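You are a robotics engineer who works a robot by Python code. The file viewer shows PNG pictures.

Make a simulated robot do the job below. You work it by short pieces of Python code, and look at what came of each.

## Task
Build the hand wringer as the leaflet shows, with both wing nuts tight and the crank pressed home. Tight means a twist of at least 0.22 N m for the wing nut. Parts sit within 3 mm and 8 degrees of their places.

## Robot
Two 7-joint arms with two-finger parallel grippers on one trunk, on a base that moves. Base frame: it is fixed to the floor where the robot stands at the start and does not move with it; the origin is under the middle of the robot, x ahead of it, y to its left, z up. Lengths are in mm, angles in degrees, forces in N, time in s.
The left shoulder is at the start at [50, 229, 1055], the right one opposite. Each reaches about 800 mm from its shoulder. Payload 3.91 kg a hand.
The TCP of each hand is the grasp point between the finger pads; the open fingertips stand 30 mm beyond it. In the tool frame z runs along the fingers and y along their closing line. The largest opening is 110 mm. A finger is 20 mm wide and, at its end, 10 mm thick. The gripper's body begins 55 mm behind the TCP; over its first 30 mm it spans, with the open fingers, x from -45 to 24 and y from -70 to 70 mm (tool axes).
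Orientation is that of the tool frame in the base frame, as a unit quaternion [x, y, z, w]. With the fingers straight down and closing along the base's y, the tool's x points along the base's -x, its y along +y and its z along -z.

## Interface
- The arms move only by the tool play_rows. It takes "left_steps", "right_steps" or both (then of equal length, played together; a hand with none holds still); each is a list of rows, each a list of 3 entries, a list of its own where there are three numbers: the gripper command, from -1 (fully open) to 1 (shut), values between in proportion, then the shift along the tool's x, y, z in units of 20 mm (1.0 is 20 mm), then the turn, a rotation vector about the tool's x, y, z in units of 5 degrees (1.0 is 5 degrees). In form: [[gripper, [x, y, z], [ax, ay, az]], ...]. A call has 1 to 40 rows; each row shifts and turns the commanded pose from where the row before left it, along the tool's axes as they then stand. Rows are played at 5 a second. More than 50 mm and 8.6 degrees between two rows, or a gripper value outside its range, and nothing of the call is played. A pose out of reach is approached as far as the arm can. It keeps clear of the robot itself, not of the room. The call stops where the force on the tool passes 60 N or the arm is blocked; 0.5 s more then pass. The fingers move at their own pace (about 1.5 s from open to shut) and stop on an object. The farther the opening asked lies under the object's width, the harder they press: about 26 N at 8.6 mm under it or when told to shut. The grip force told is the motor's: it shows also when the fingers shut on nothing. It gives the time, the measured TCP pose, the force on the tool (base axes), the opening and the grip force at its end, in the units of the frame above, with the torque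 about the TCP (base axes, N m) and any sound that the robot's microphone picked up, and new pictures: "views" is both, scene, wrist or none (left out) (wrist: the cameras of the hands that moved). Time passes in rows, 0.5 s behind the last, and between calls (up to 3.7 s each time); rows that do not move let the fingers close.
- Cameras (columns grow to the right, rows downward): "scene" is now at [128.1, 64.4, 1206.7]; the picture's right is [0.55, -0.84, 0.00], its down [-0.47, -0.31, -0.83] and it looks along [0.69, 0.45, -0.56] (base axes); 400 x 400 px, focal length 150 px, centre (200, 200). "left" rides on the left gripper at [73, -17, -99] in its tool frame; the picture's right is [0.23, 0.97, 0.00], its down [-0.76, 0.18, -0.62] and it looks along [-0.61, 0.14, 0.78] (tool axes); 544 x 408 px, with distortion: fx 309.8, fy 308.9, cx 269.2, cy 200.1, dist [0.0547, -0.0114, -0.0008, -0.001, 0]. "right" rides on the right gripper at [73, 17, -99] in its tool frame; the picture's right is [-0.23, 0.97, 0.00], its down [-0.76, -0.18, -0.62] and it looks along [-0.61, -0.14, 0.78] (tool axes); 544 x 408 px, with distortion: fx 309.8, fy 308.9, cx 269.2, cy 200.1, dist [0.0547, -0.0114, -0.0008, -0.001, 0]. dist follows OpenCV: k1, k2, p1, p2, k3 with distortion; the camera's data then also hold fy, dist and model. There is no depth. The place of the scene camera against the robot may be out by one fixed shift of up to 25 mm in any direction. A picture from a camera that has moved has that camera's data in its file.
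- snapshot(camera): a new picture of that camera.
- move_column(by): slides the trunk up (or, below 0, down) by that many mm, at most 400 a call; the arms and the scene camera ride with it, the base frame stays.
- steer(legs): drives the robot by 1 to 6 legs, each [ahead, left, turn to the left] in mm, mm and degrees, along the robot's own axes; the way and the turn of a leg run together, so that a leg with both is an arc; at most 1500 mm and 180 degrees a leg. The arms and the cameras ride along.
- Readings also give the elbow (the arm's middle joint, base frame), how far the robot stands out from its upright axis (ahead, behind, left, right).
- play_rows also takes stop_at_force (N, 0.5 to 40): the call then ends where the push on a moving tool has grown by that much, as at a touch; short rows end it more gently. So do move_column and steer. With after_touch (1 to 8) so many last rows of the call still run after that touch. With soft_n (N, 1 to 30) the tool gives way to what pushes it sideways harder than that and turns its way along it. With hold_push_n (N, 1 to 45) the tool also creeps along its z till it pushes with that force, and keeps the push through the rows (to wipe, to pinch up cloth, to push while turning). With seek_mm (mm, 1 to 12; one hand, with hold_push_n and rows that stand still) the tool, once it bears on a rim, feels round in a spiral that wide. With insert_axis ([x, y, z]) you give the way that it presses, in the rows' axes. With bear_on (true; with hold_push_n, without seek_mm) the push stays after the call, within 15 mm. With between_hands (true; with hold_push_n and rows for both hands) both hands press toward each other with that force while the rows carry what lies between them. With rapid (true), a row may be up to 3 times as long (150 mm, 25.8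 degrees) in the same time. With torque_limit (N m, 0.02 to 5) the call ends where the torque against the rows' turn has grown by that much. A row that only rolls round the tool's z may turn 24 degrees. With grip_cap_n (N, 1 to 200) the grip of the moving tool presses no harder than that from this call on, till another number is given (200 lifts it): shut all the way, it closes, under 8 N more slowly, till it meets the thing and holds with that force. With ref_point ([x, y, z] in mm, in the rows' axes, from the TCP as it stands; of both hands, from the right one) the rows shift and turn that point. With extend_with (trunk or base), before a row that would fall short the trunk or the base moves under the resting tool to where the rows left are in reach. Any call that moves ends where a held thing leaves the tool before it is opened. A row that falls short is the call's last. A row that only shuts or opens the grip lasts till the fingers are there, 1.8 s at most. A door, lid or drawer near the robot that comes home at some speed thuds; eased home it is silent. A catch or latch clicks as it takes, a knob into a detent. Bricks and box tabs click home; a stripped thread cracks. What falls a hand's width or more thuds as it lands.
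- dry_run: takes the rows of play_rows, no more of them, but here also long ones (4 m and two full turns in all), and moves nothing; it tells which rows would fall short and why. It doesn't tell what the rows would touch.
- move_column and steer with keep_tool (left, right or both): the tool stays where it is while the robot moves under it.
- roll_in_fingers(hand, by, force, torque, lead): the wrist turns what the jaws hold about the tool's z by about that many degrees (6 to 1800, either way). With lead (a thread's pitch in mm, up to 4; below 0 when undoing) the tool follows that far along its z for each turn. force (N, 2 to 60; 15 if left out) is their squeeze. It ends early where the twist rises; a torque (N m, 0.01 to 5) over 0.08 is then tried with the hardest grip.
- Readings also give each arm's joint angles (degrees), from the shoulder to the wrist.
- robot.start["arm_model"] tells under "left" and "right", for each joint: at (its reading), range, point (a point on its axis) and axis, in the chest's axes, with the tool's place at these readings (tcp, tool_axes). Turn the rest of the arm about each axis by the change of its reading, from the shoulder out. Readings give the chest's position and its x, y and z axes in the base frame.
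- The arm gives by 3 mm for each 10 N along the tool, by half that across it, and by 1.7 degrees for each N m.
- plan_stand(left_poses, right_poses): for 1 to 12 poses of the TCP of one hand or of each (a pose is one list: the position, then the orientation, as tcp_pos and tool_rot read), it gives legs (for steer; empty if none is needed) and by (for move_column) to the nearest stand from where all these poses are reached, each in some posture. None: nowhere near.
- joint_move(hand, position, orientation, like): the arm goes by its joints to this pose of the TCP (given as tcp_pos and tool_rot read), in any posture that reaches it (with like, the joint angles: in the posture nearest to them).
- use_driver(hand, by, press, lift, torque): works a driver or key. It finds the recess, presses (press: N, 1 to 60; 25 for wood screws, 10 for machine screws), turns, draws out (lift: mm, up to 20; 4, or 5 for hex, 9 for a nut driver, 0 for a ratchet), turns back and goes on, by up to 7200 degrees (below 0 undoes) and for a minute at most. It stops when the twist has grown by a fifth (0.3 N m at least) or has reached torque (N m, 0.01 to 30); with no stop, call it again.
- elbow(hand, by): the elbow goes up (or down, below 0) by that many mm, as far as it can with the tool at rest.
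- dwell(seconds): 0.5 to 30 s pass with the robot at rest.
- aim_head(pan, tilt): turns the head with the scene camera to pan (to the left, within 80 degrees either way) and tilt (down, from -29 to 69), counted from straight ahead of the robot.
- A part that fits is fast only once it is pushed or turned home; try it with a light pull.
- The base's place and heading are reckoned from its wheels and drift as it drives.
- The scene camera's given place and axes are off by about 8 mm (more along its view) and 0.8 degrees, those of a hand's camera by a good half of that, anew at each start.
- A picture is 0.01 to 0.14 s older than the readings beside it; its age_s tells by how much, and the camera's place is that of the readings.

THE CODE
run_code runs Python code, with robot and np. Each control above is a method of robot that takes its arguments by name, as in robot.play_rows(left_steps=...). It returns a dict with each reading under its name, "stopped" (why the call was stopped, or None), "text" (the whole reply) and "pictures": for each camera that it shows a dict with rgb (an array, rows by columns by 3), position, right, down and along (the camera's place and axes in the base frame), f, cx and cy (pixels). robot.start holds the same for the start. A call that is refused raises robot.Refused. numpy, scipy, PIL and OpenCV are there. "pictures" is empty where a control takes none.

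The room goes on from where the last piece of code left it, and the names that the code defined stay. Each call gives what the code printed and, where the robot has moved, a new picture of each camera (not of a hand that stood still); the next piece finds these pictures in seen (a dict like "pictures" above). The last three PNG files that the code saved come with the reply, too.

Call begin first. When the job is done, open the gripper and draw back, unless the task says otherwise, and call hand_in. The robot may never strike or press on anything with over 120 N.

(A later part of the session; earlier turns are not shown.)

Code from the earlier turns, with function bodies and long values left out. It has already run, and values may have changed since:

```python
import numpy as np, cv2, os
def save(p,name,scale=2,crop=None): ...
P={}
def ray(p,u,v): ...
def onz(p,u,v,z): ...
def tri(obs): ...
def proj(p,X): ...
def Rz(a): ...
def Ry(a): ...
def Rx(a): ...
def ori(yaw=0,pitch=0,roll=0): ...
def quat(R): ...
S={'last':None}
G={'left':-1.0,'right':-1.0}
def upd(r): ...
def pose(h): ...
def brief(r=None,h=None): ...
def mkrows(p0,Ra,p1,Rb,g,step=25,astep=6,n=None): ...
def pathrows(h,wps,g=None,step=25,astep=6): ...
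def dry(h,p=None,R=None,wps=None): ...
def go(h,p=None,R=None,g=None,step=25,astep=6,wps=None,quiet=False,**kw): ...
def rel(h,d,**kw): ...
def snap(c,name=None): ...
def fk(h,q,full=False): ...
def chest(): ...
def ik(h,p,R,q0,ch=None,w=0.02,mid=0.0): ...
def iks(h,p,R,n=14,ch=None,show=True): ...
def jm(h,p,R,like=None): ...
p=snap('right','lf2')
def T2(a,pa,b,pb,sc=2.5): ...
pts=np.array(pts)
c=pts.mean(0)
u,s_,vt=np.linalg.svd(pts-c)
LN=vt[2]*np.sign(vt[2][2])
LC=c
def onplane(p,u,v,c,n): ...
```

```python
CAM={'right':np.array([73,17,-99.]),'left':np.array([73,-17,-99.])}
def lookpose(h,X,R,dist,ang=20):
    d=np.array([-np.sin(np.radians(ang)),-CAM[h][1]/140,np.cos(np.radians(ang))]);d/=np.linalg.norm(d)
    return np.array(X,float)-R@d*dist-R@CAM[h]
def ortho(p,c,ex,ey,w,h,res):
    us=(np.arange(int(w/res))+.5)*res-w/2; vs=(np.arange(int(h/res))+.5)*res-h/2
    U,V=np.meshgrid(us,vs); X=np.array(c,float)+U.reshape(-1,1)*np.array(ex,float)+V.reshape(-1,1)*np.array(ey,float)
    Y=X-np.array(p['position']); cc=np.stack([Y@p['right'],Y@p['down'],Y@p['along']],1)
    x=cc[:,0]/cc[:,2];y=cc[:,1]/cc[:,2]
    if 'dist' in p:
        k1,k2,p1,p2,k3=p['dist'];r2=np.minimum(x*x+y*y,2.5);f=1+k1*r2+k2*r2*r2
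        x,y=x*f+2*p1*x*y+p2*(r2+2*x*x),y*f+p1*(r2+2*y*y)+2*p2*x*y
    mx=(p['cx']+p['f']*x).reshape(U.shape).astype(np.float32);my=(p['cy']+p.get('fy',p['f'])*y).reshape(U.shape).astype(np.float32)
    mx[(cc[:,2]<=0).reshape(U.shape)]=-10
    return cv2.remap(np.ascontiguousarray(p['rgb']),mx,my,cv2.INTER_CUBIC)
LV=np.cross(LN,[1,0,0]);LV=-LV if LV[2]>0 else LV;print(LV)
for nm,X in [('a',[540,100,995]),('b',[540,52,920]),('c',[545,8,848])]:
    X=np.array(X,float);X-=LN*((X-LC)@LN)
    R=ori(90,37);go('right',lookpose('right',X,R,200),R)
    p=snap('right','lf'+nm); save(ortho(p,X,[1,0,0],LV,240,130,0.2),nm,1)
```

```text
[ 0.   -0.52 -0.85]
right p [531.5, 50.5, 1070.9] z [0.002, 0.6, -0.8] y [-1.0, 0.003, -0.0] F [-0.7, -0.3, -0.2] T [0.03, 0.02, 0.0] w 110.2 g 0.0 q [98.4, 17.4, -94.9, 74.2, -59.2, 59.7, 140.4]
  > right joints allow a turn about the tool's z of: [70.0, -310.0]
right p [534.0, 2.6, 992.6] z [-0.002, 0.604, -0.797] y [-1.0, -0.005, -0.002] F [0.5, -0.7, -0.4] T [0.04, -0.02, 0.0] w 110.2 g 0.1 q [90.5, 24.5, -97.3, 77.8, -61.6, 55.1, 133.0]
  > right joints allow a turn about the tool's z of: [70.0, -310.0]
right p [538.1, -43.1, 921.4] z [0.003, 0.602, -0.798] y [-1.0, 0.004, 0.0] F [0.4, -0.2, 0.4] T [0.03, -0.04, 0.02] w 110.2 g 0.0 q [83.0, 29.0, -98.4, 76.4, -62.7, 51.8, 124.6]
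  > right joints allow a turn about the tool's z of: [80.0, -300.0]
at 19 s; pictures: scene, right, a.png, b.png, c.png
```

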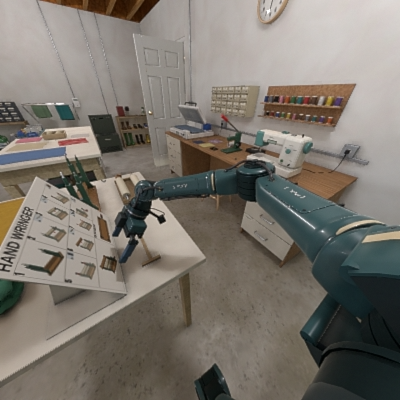

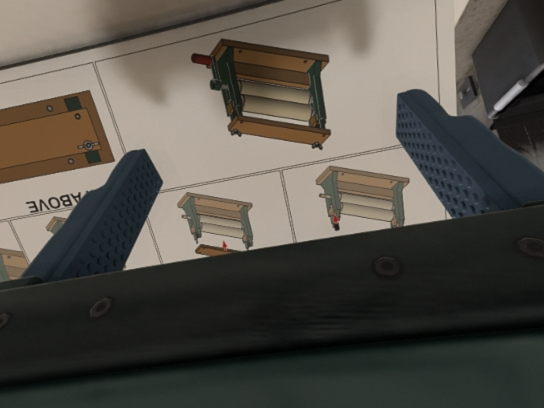

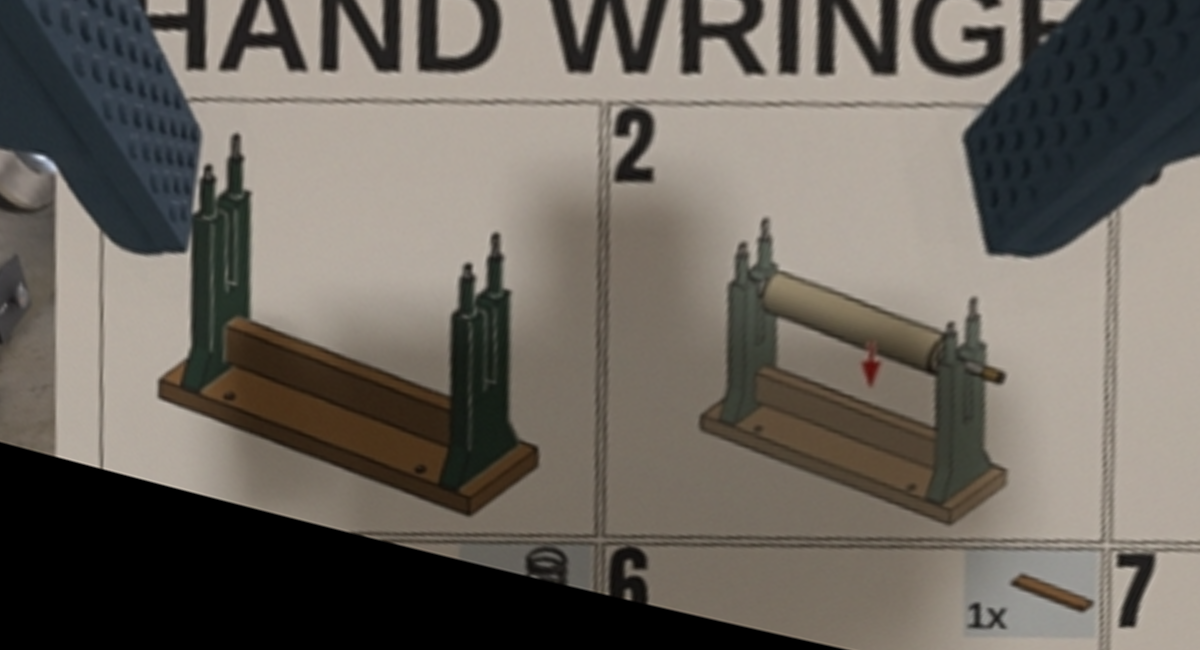

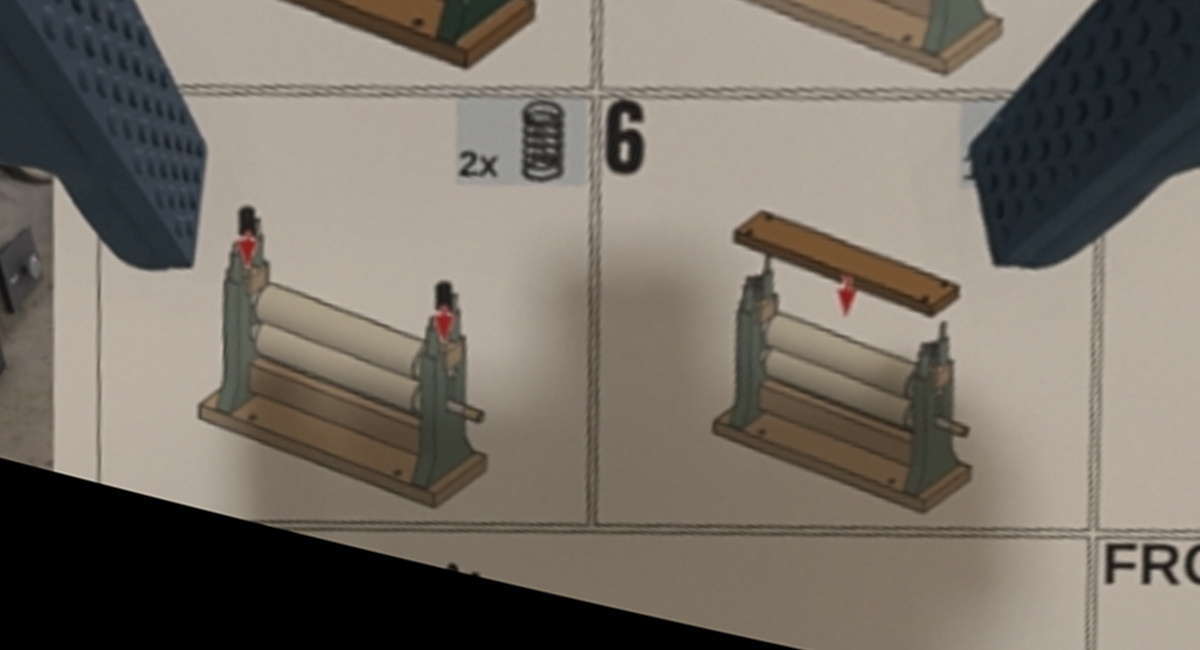

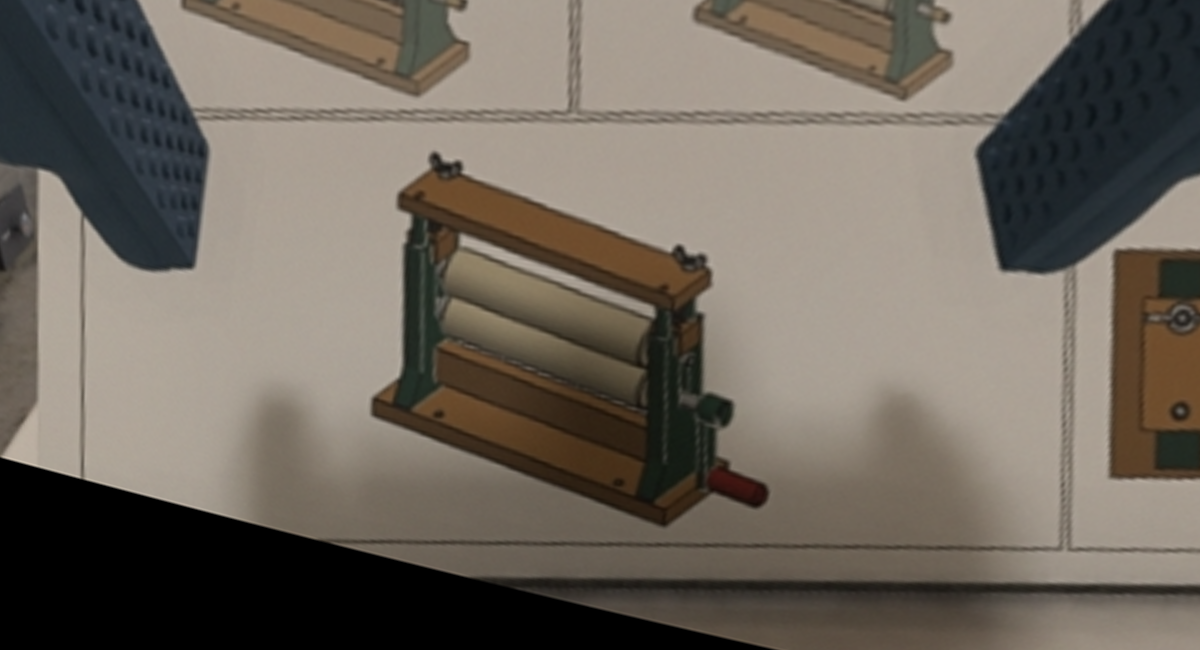

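```python
R=ori(68,37)
for X in ([735,100,995],[735,52,920],[735,8,848]):
    X=np.array(X,float);X-=LN*((X-LC)@LN)
    pp=lookpose('right',X,R,215);print(pp, ik('right',pp,R,S['last']['right_joint angles']))
    for sy in (-1,1): print('   tip clr',(pp+R@[0,sy*65,30]-LC)@LN, pp+R@[0,sy*65,30])
```

```text
[ 703.85   45.09 1077.07] (array([ 94.43, -11.82, -92.3 ,   7.56, -57.79,  65.86, 127.3 ]), np.float64(17.095210936321585), np.float64(5.560356366008614))
   tip clr 81.94873959917055 [ 770.88   37.48 1053.11]
   tip clr 39.7609436907834 [ 650.34   86.18 1053.11]
[ 703.84   -1.21 1001.04] (array([ 87.41,  -7.63, -91.41,   7.62, -57.89,  64.26, 119.84]), np.float64(8.80208133552962), np.float64(5.6152641501690805))
   tip clr 81.9487395991704 [770.87  -8.82 977.08]
   tip clr 39.76094369078324 [650.33  39.88 977.08]
[703.84 -45.1  928.97] (array([ 80.66,  -3.57, -90.61,   7.62, -57.  ,  60.84, 112.28]), np.float64(9.041159649848813), np.float64(5.61888257464923))
   tip clr 81.94873959917047 [770.87 -52.71 905.01]
   tip clr 39.76094369078331 [650.33  -4.01 905.01]
at 19 s; pictures: none, as the robot has not moved
```

```python
go('right',[540,-150,1130],ori(70,20))
go('left',[470,430,1130],ori(0,0))
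p=snap('left','sv1'); save(p['rgb'][:300][::-1,::-1],'a',2.5)
go('left',[640,400,1150],ori(0,10))
p=snap('left','sv2'); save(p['rgb'][:300][::-1,::-1],'b',2.5)
r=upd(robot.aim_head(pan=10,tilt=35));P['s3']=r['pictures']['scene'];save(P['s3'],'c',3)
```

```text
right p [540.4, -149.1, 1128.6] z [0.117, 0.323, -0.939] y [-0.942, 0.337, -0.001] F [-0.4, -1.0, 0.9] T [0.04, 0.02, 0.0] w 110.2 g 0.1 q [114.3, 37.2, -102.9, 81.9, -62.3, 77.1, 152.4]
  > right joints allow a turn about the tool's z of: [20.0, -330.0]
left p [470.6, 432.3, 1130.7] z [-0.002, -0.002, -1.0] y [-0.002, 1.0, -0.002] F [0.0, 0.2, 0.2] T [0.02, -0.01, 0.02] w 110.4 g 0.0 q [-31.5, 129.4, 26.0, 81.4, 124.5, -84.5, 9.3]
  > left joints allow a turn about the tool's z of: [180.0, -170.0]
left p [625.9, 400.4, 1148.9] z [0.163, 0.002, -0.987] y [0.002, 1.0, 0.002] F [-0.5, 0.6, 0.6] T [-0.01, 0.04, 0.01] w 110.4 g 0.0 q [-66.3, 146.7, 66.5, 36.1, 109.3, -90.6, 0.4]
  > left hand out of reach, approached as far as the arm can: row 7 (row 7: joint 1, 2 at its end (1 is at the shoulder); short by 15.0 mm and 0.0 degrees)
  > left joints allow a turn about the tool's z of: [170.0, -170.0]
at 26 s; pictures: scene, right, left, a.png, b.png, c.png
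```

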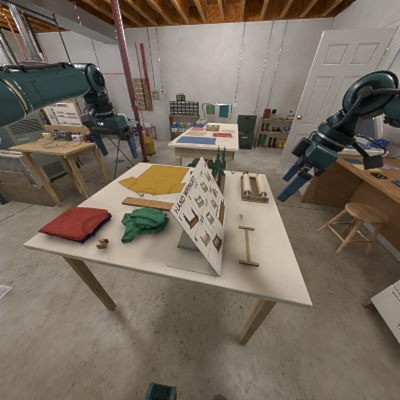

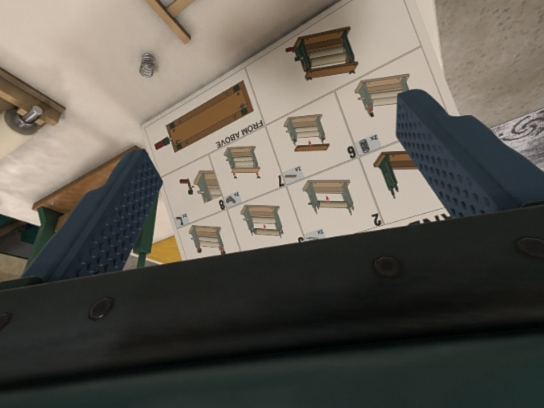

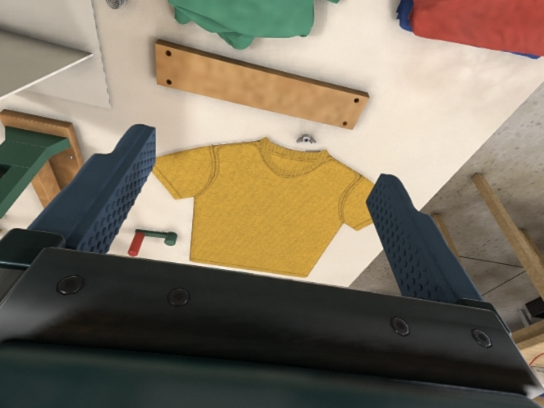

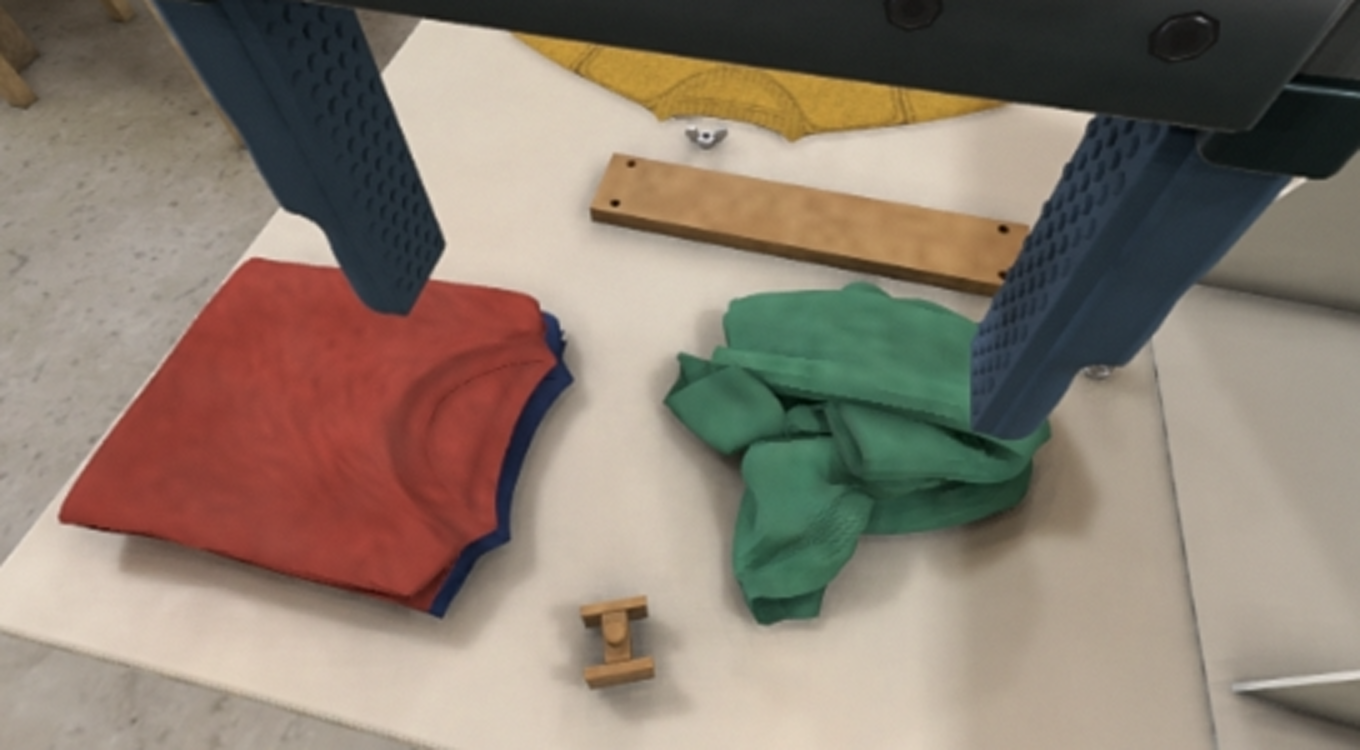

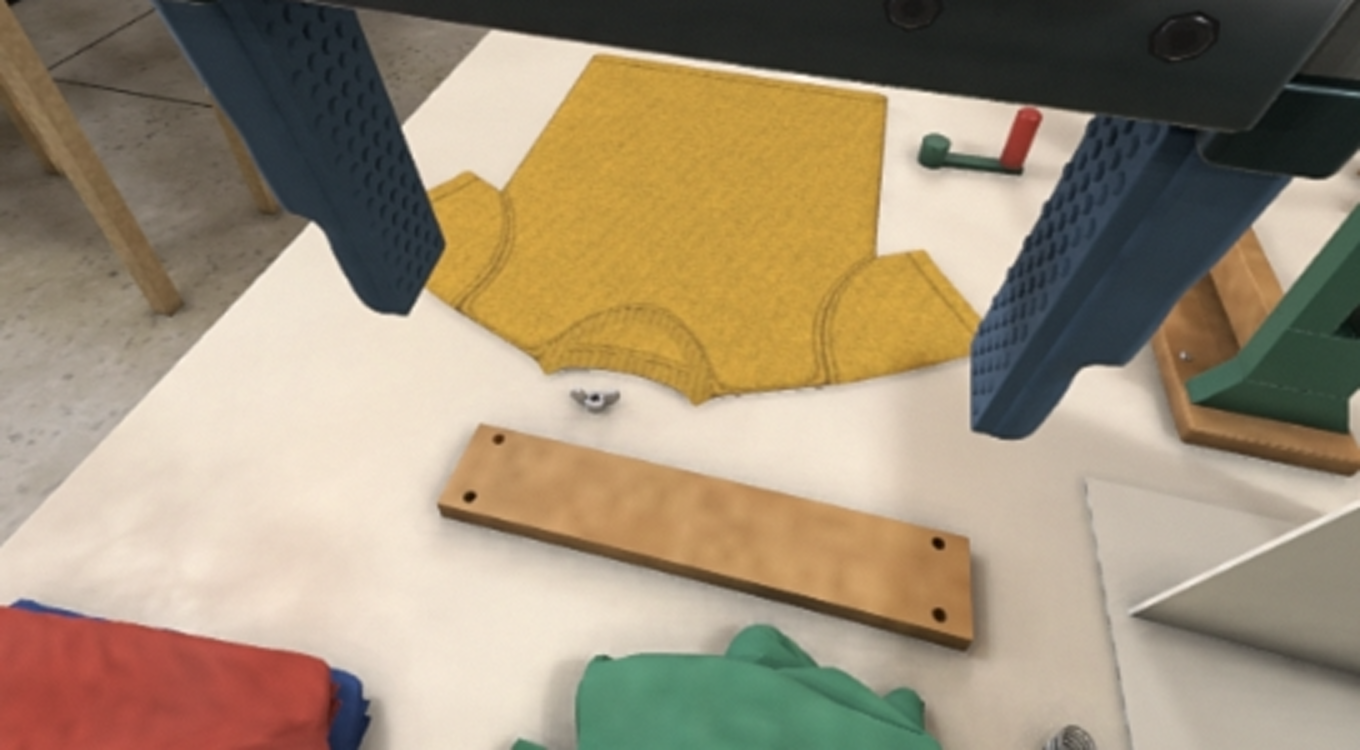

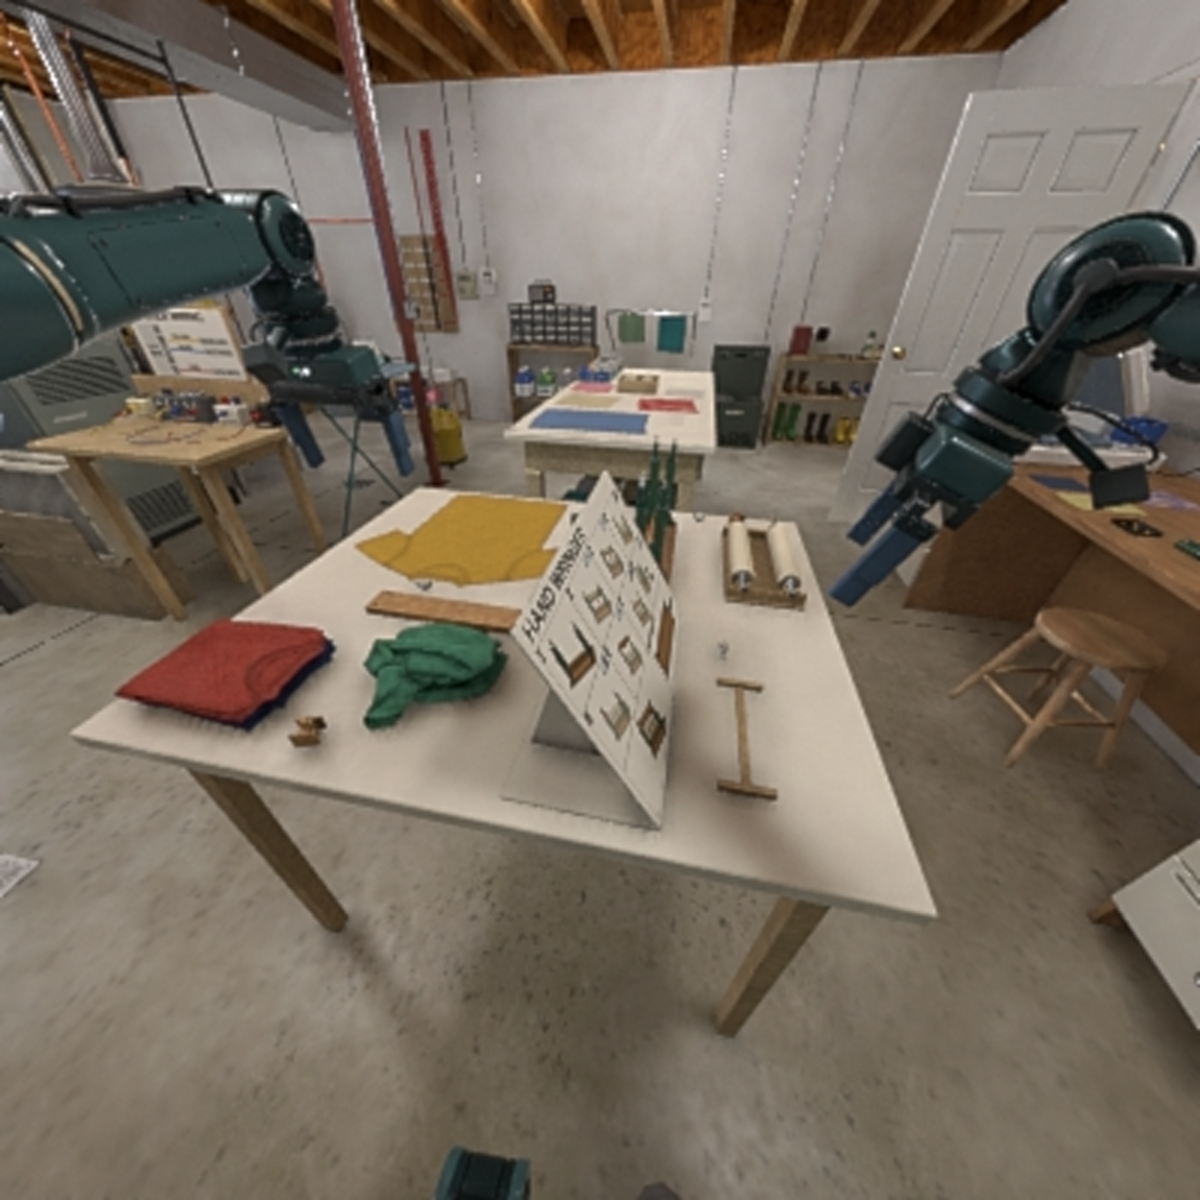

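```python
def fl(pt,sc=2.5,H=300): # point in flipped picture -> raw pixel
    return (543-((pt[0]+.5)/sc-.5), H-1-((pt[1]+.5)/sc-.5))
def TF(*obs): return tri([(P[n],*fl(pt)) for n,pt in obs])
for a,b in [((631,163),(498,439)),((614,202),(469,496)),((1003,229),(937,543)),((1003,274),(938,614)),((706,135),(595,399)),((795,141),(699,405))]:
    print(TF(('sv1',a),('sv2',b)))
ZT=803
print('block',onz(P['sv1'],*fl((616,630)),ZT+30))
print('crank',onz(P['sv2'],*fl((935,160)),ZT+10),onz(P['sv2'],*fl((1013,168)),ZT+10))
print('spring',onz(P['sv1'],*fl((1098,372)),ZT+10))
for u,v in [(72,735),(935,913),(797,523),(417,488),(700,517),(735,520),(723,655)]: print(onz(P['s3'],u/3,v/3,ZT))
a=ortho(P['sv1'],[800,400,ZT],[0,-1,0],[-1,0,0],900,900,0.9);save(a,'a',1)
a=ortho(P['sv2'],[1000,350,ZT],[0,-1,0],[-1,0,0],900,900,0.9);save(a,'b',1)
```

```text
(array([783.18, 545.65, 819.98]), [1.4, 1.4])
(array([744.48, 547.24, 818.25]), [1.5, 1.5])
(array([777.07, 282.83, 824.38]), [0.9, 0.9])
(array([737.85, 283.39, 824.4 ]), [1.1, 1.1])
(array([828.82, 498.54, 816.53]), [1.7, 1.7])
(array([845.51, 431.74, 809.83]), [1.2, 1.2])
block [475.99 466.5  833.  ]
crank [1171.05  275.02  813.  ] [1176.89  205.28  813.  ]
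spring [684.73 227.77 813.  ]
[420.51 829.93 803.  ]
[ 391.22 -282.78  803.  ]
[1324.62 -310.68  803.  ]
[1384.25  822.47  803.  ]
[1318.43  -54.23  803.  ]
[1315.23 -147.9   803.  ]
[752.33 -89.2  803.  ]
at 26 s; pictures: a.png, b.png
```

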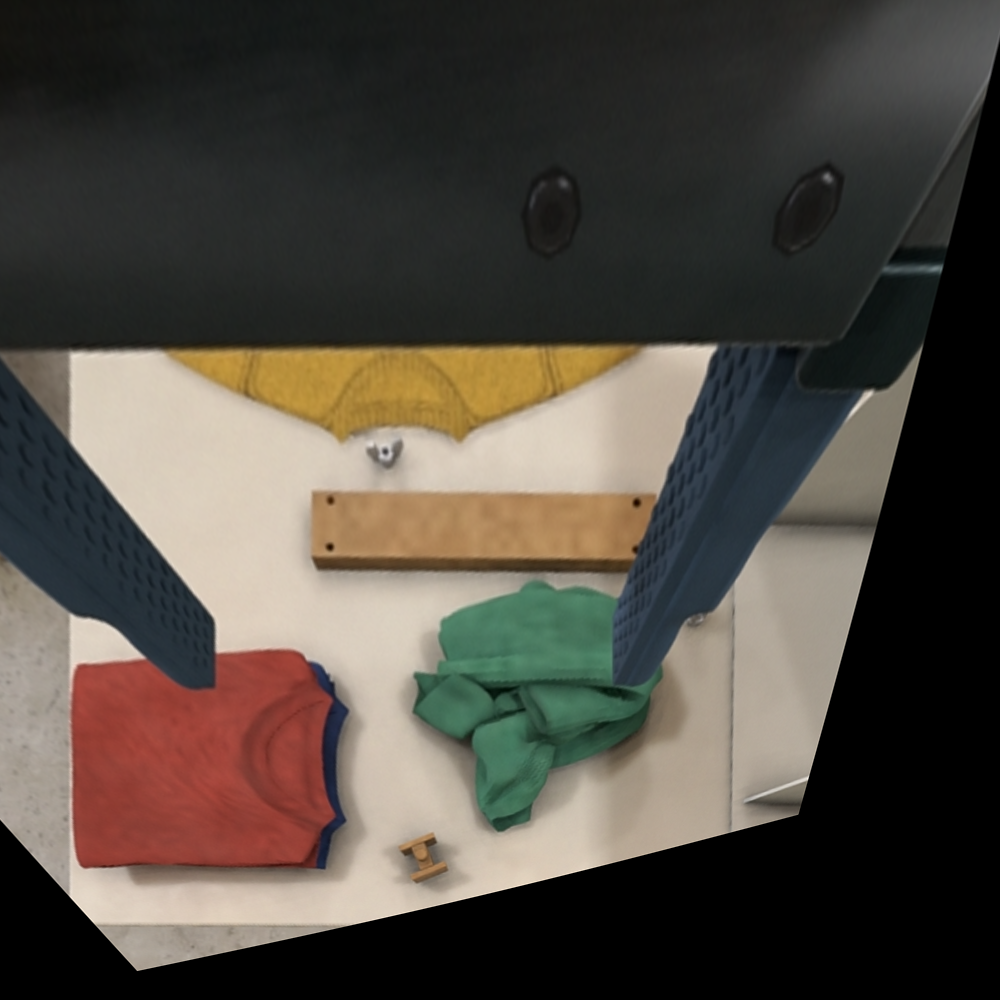

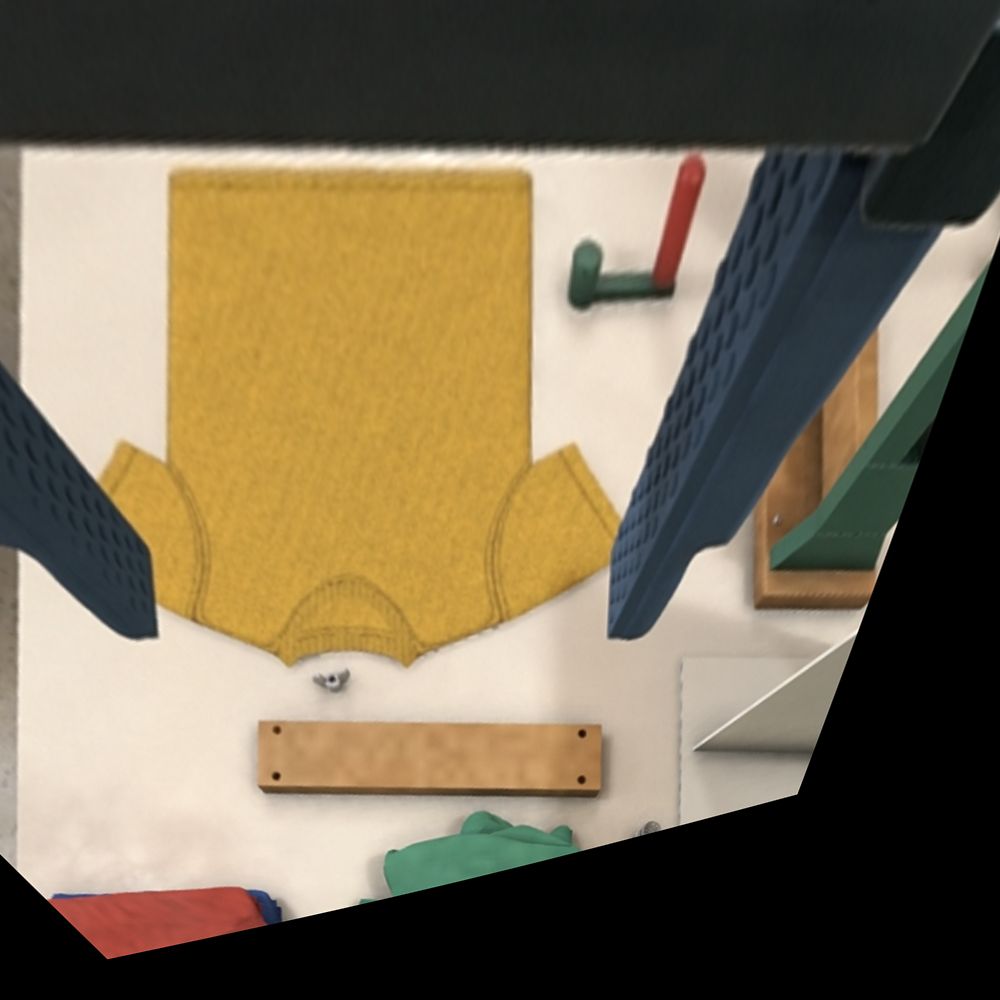

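```python
go('left',[450,330,1200],ori(0,0))
go('right',[450,-230,1200],ori(45,0))
for h,y in (('left',230),('right',-230)):
    print(h); iks(h,[380,y,1200],ori(0,0),n=20)
r=upd(robot.aim_head(pan=0,tilt=69));P['s4']=r['pictures']['scene'];save(P['s4'],'a',2.5)
r=upd(robot.aim_head(pan=-75,tilt=55));P['s5']=r['pictures']['scene'];save(P['s5'],'b',2.5)
```

```text
left p [449.8, 332.0, 1197.4] z [0.0, 0.002, -1.0] y [0.002, 1.0, 0.002] F [0.4, 0.7, 0.1] T [0.0, -0.01, -0.01] w 110.4 g 0.0 q [-40.0, 127.6, 58.2, 88.6, 118.0, -101.0, 30.4]
  > left joints allow a turn about the tool's z of: [200.0, -150.0]
right p [448.8, -230.3, 1202.7] z [-0.004, -0.002, -1.0] y [-0.704, 0.71, 0.002] F [0.2, 0.4, 0.0] T [0.02, 0.02, 0.04] w 110.2 g 0.1 q [146.6, 36.5, -132.0, 91.3, -47.7, 89.4, 172.9]
  > right joints allow a turn about the tool's z of: [0.0, -360.0]
left
  q [-30. 133.  56. 108. 129. -93.  49.] margin 14 elbow [ 173.  446. 1361.]
  q [ 136.   52. -107.  108.  -57.  101. -125.] margin 14 elbow [ 199.  460. 1322.]
  q [ 136.   52. -106.  108.  123. -101.   55.] margin 14 elbow [ 200.  460. 1320.]
right
  q [-31. 133.  56. 108. 129. -93.  49.] margin 14 elbow [ 173. -446. 1361.]
  q [ 136.   52. -107.  108.  -57.  101. -125.] margin 14 elbow [ 199. -460. 1322.]
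  q [ 136.   52. -106.  108.  123. -101.   55.] margin 14 elbow [ 200. -460. 1320.]
at 34 s; pictures: scene, right, left, a.png, b.png
```

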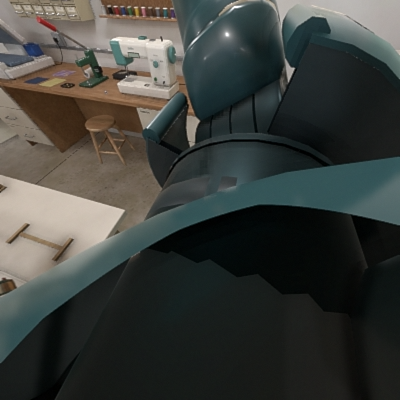

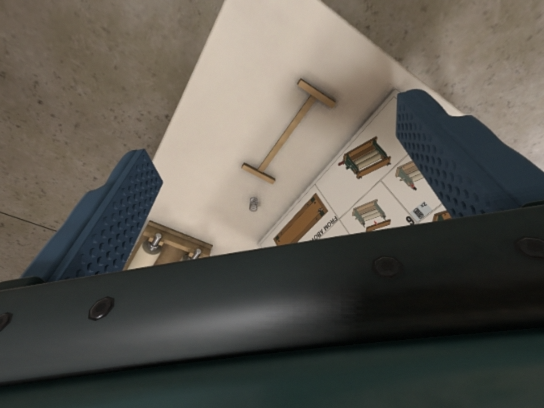

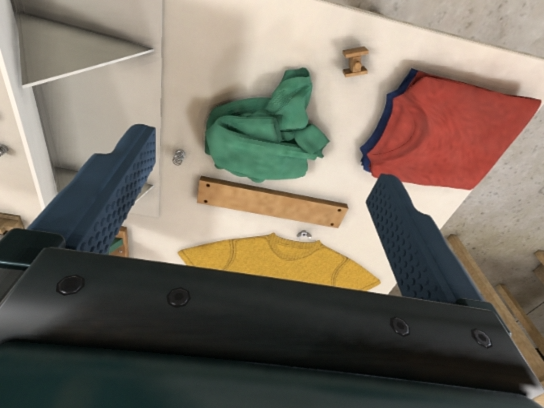

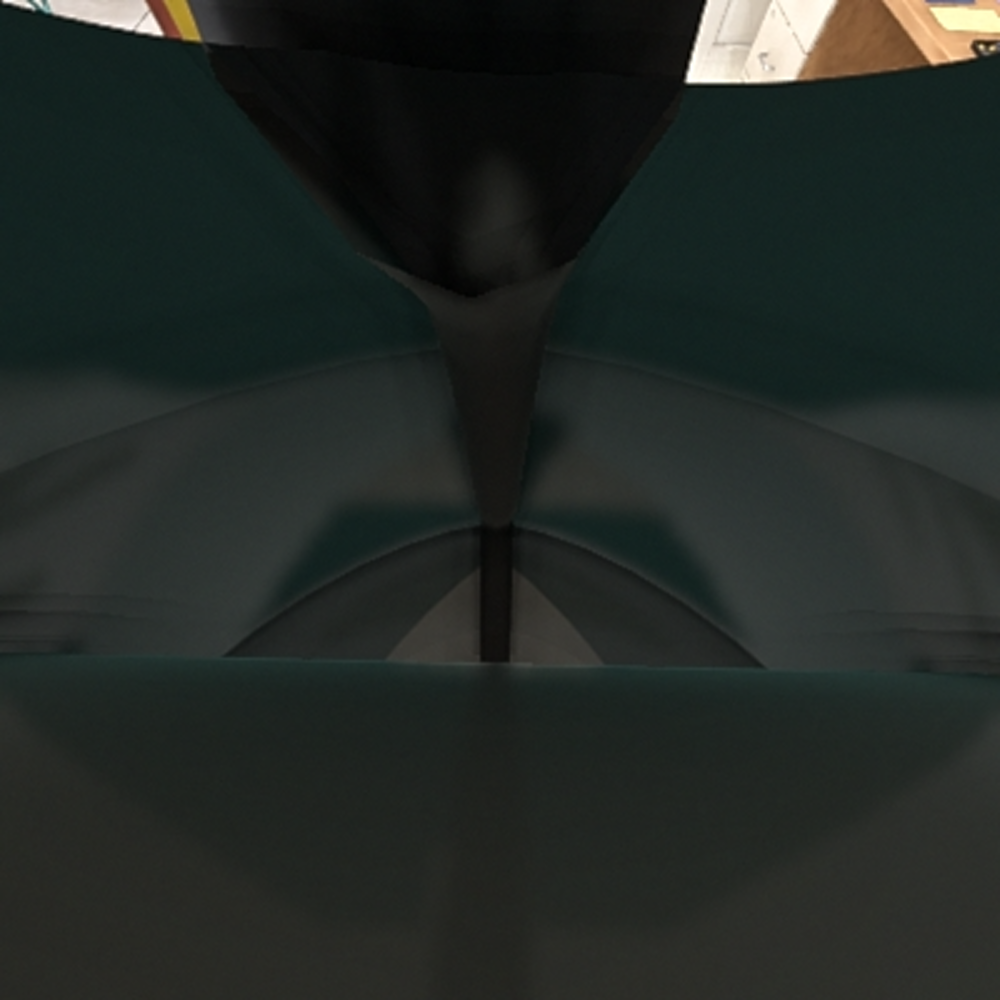

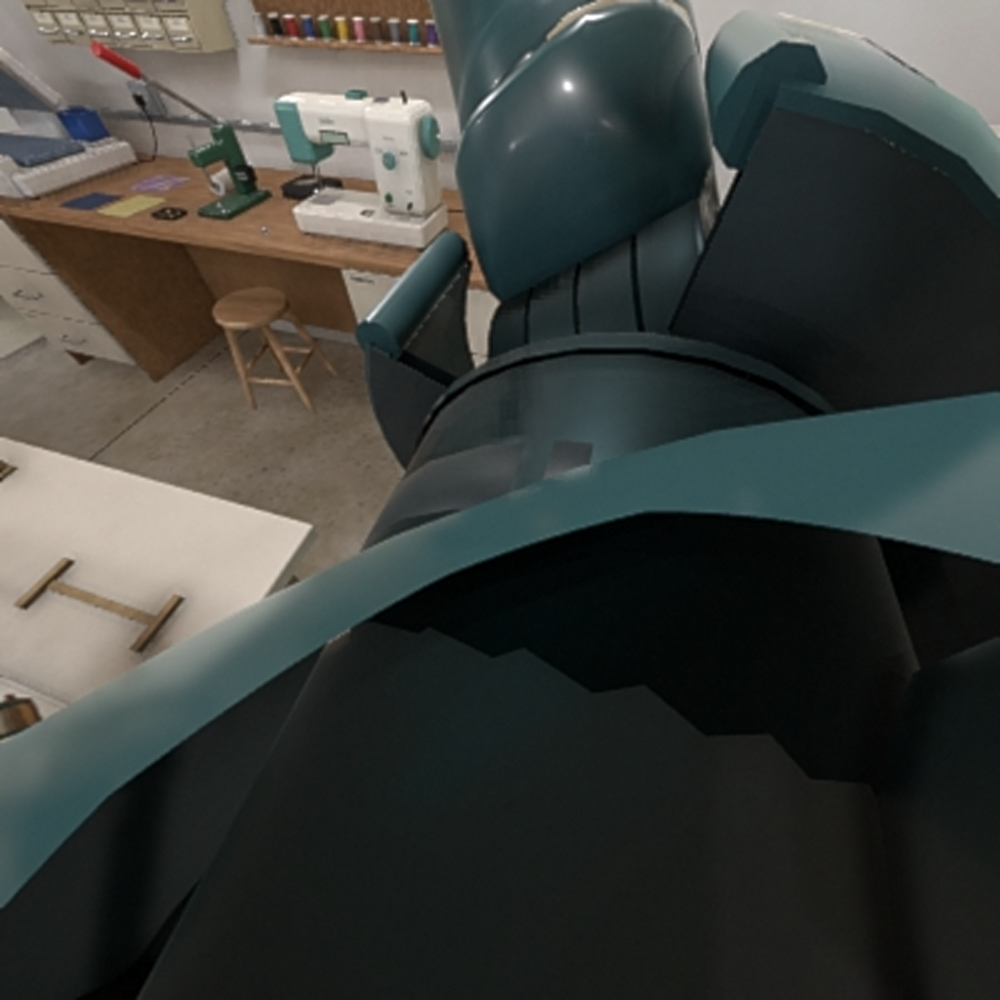

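```python
r=upd(robot.aim_head(pan=-50,tilt=35))
go('right',wps=[([430,-400,1170],ori(-30,0)),([250,-600,1150],ori(-100,0))])
p=snap('right','fl1'); save(ortho(p,[0,-800,0],[0,-1,0],[-1,0,0],2000,2000,2.5),'a',1)
go('right',[250,-550,1150],ori(-150,-10))
p=snap('right','fl2'); save(ortho(p,[0,-800,0],[0,-1,0],[-1,0,0],2000,2000,2.5),'b',1)
```

```text
right p [447.4, -249.2, 1200.3] z [-0.009, 0.001, -1.0] y [-0.593, 0.805, 0.006] F [-0.6, 0.2, -0.5] T [-0.01, -0.01, 0.01] w 110.2 g 0.0 q [154.3, 32.4, -146.2, 91.8, -40.0, 83.6, 172.9]
  > right hand out of reach, approached as far as the arm can: row 2 (row 2: joint 3, 7 at its end (1 is at the shoulder); short by 7.0 mm and 3.0 degrees)
  > right joints allow a turn about the tool's z of: [0.0, -360.0]
right p [324.1, -441.3, 1166.0] z [0.144, -0.005, -0.99] y [-0.541, -0.838, -0.074] F [-0.5, 0.0, 0.2] T [0.0, -0.02, 0.01] w 110.2 g 0.1 q [152.0, 89.7, -116.0, 112.7, -78.7, 115.4, 58.4]
  > right hand out of reach, approached as far as the arm can: row 19 (row 19: joint 1, 6 at its end (1 is at the shoulder); short by 8.0 mm and 3.0 degrees)
  > right joints allow a turn about the tool's z of: [110.0, -230.0]
at 40 s; pictures: scene, right, a.png, b.png
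```

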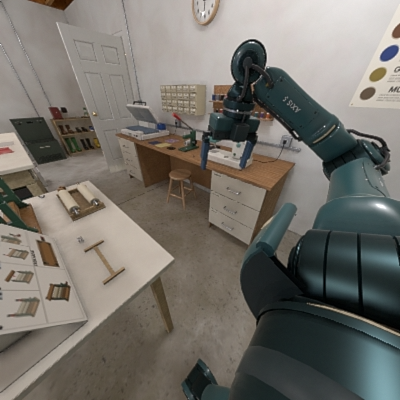

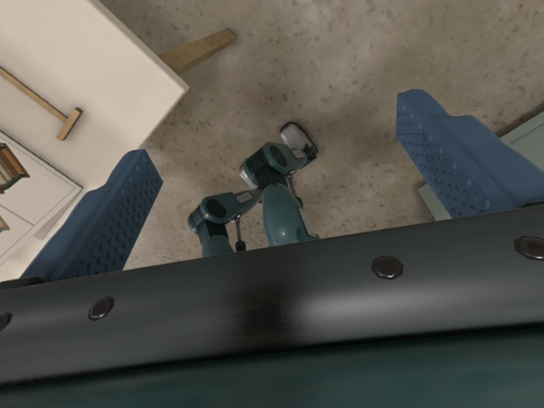

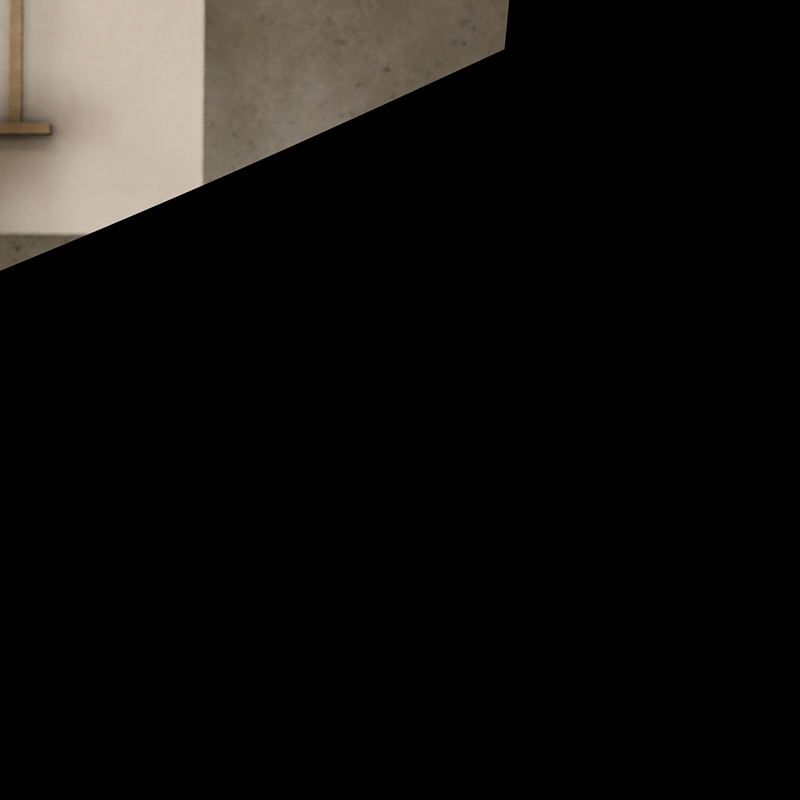

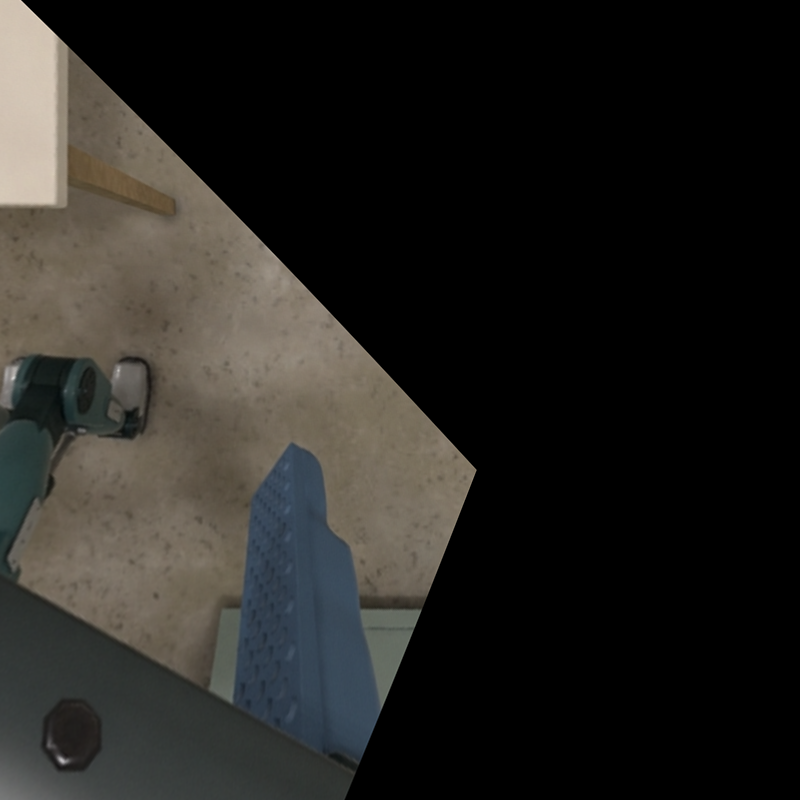

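```python
class Short(Exception): pass
def go(h,p=None,R=None,g=None,step=25,astep=6,wps=None,quiet=False,check=True,**kw):
    wps=wps or [(p,R)]
    if check:
        rows=pathrows(h,wps,step=40,astep=8)
        if len(rows)>40: rows=pathrows(h,wps,step=100,astep=20)
        t=robot.dry_run(**{h+'_steps':rows})['text']
        if 'short' in t: raise Short(t)
    if g is not None: G[h]=g
    rows=pathrows(h,wps,None,step,astep)
    for i in range(0,len(rows),40):
        r=upd(robot.play_rows(**{h+'_steps':rows[i:i+40]},**kw))
        if r['stopped']: break
    if not quiet or r['stopped'] or 'out of reach' in r['text']: brief(r,h)
    return r
print(robot.dry_run(left_steps=[[-1,[0,0,0.1],[0,0,0]]])['text'])
jm('right',[400,-260,1190],ori(0,0),[130,52,-106,108,123,-101,55])
jm('left',[400,260,1190],ori(0,0),[130,52,-106,108,123,-101,55])
print(S['last']['stands out'])
```

```text
every row is in reach
right p [398.7, -260.5, 1190.1] z [-0.002, -0.0, -1.0] y [-0.002, 1.0, 0.0] F [0.0, -0.2, 1.2] T [0.01, 0.02, -0.01] w 110.2 g 0.0 q [129.7, 54.7, -102.1, 104.1, 117.2, -104.5, 50.3]
left p [400.0, 260.8, 1190.8] z [-0.0, -0.004, -1.0] y [0.004, 1.0, -0.004] F [-0.6, 0.2, 0.5] T [-0.02, 0.0, -0.03] w 110.4 g 0.2 q [127.9, 55.0, -99.8, 103.9, 116.7, -105.3, 50.6]
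[449.0, 295.0, 538.0, 537.0]
at 51 s; pictures: scene, right, left
```

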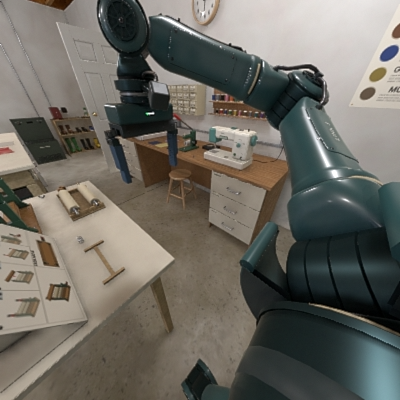

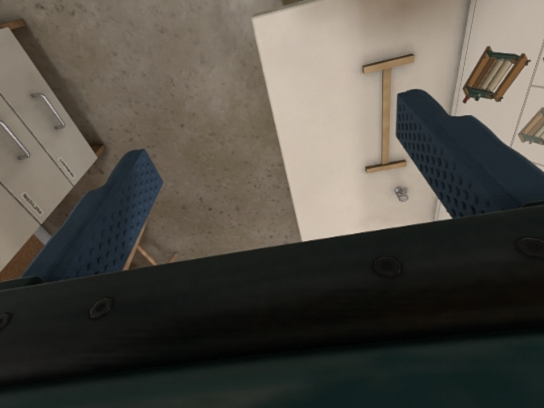

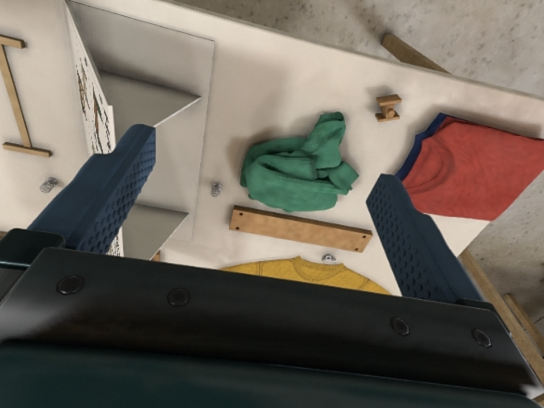

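```python
upd(robot.aim_head(pan=0,tilt=40))
r=upd(robot.steer(legs=[[20,-680,0]])); brief(); print(r['robot x, y, heading']); save(r['pictures']['scene'],'a',2)
```

```text
left p [420.4, -416.8, 1188.8] z [0.004, 0.002, -1.0] y [0.014, 1.0, 0.002] F [0.0, 0.1, 0.1] T [-0.03, 0.0, -0.03] w 110.4 g 0.1 q [128.0, 55.0, -99.7, 104.2, 116.4, -105.4, 50.8]
right p [415.1, -938.2, 1190.2] z [0.0, 0.0, -1.0] y [0.008, 1.0, 0.0] F [0.2, -1.2, 0.1] T [0.0, 0.0, 0.01] w 110.2 g 0.0 q [129.0, 54.8, -101.0, 103.9, 117.0, -105.0, 50.5]
[18.8, -674.2, -0.6]
at 59 s; pictures: scene, right, left, a.png
```

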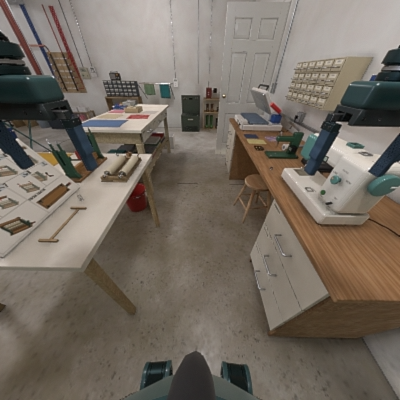

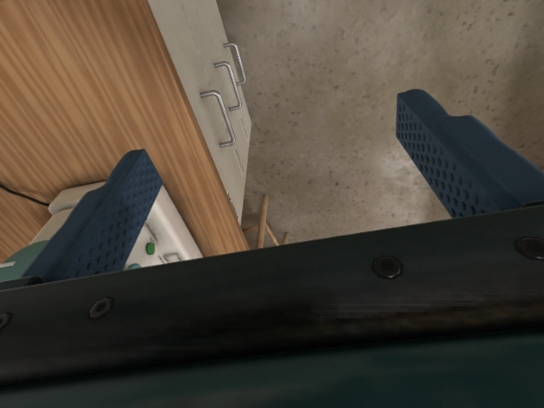

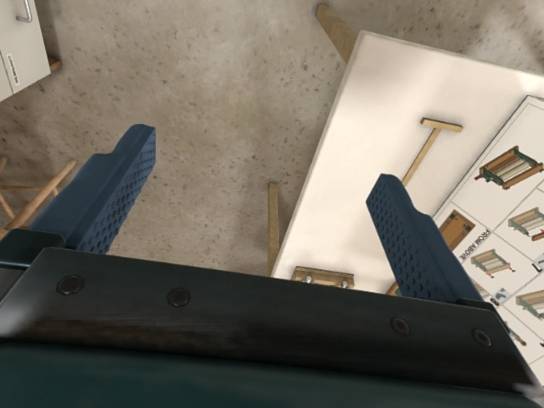

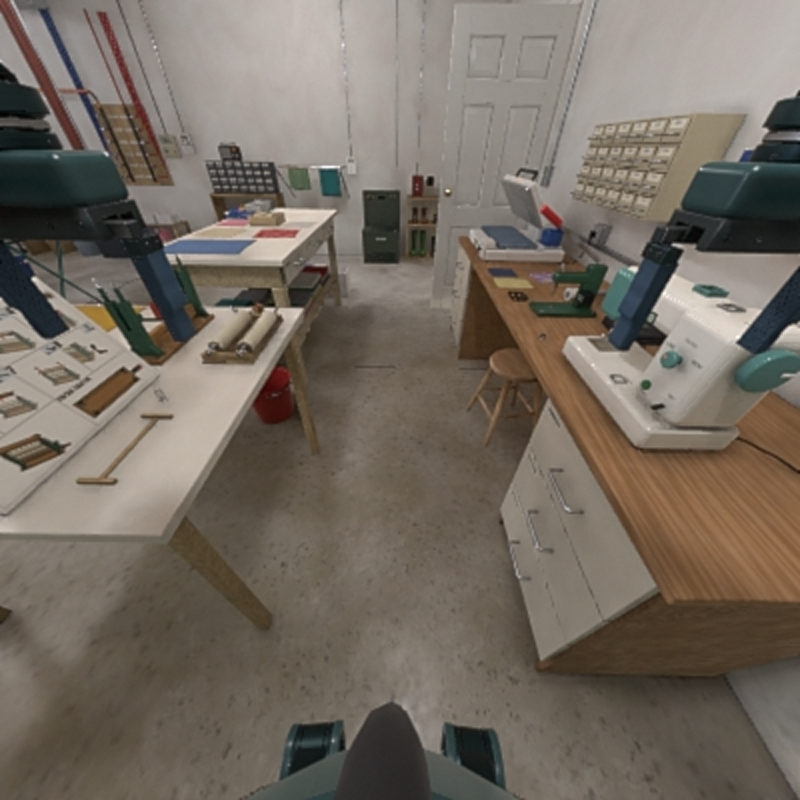

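```python
r=upd(robot.steer(legs=[[900,20,0],[0,0,90.6]])); brief(); print(r['robot x, y, heading'],r['chest position']); P['s6']=r['pictures']['scene'];save(P['s6'],'a',3)
```

```text
left p [671.7, -261.8, 1189.9] z [0.0, 0.003, -1.0] y [-1.0, 0.003, 0.0] F [-0.2, -0.4, -0.1] T [0.01, 0.01, -0.02] w 110.4 g 0.1 q [128.0, 55.0, -99.7, 104.2, 116.4, -105.3, 50.8]
right p [1191.1, -262.6, 1190.4] z [0.0, 0.0, -1.0] y [-1.0, 0.0, 0.0] F [0.2, -0.8, 0.5] T [0.02, 0.02, -0.01] w 110.2 g 0.2 q [129.0, 54.8, -101.0, 103.9, 117.0, -105.0, 50.5]
[929.7, -661.8, 89.9] [929.7, -661.7, 1174.3]
at 68 s; pictures: scene, right, left, a.png
```

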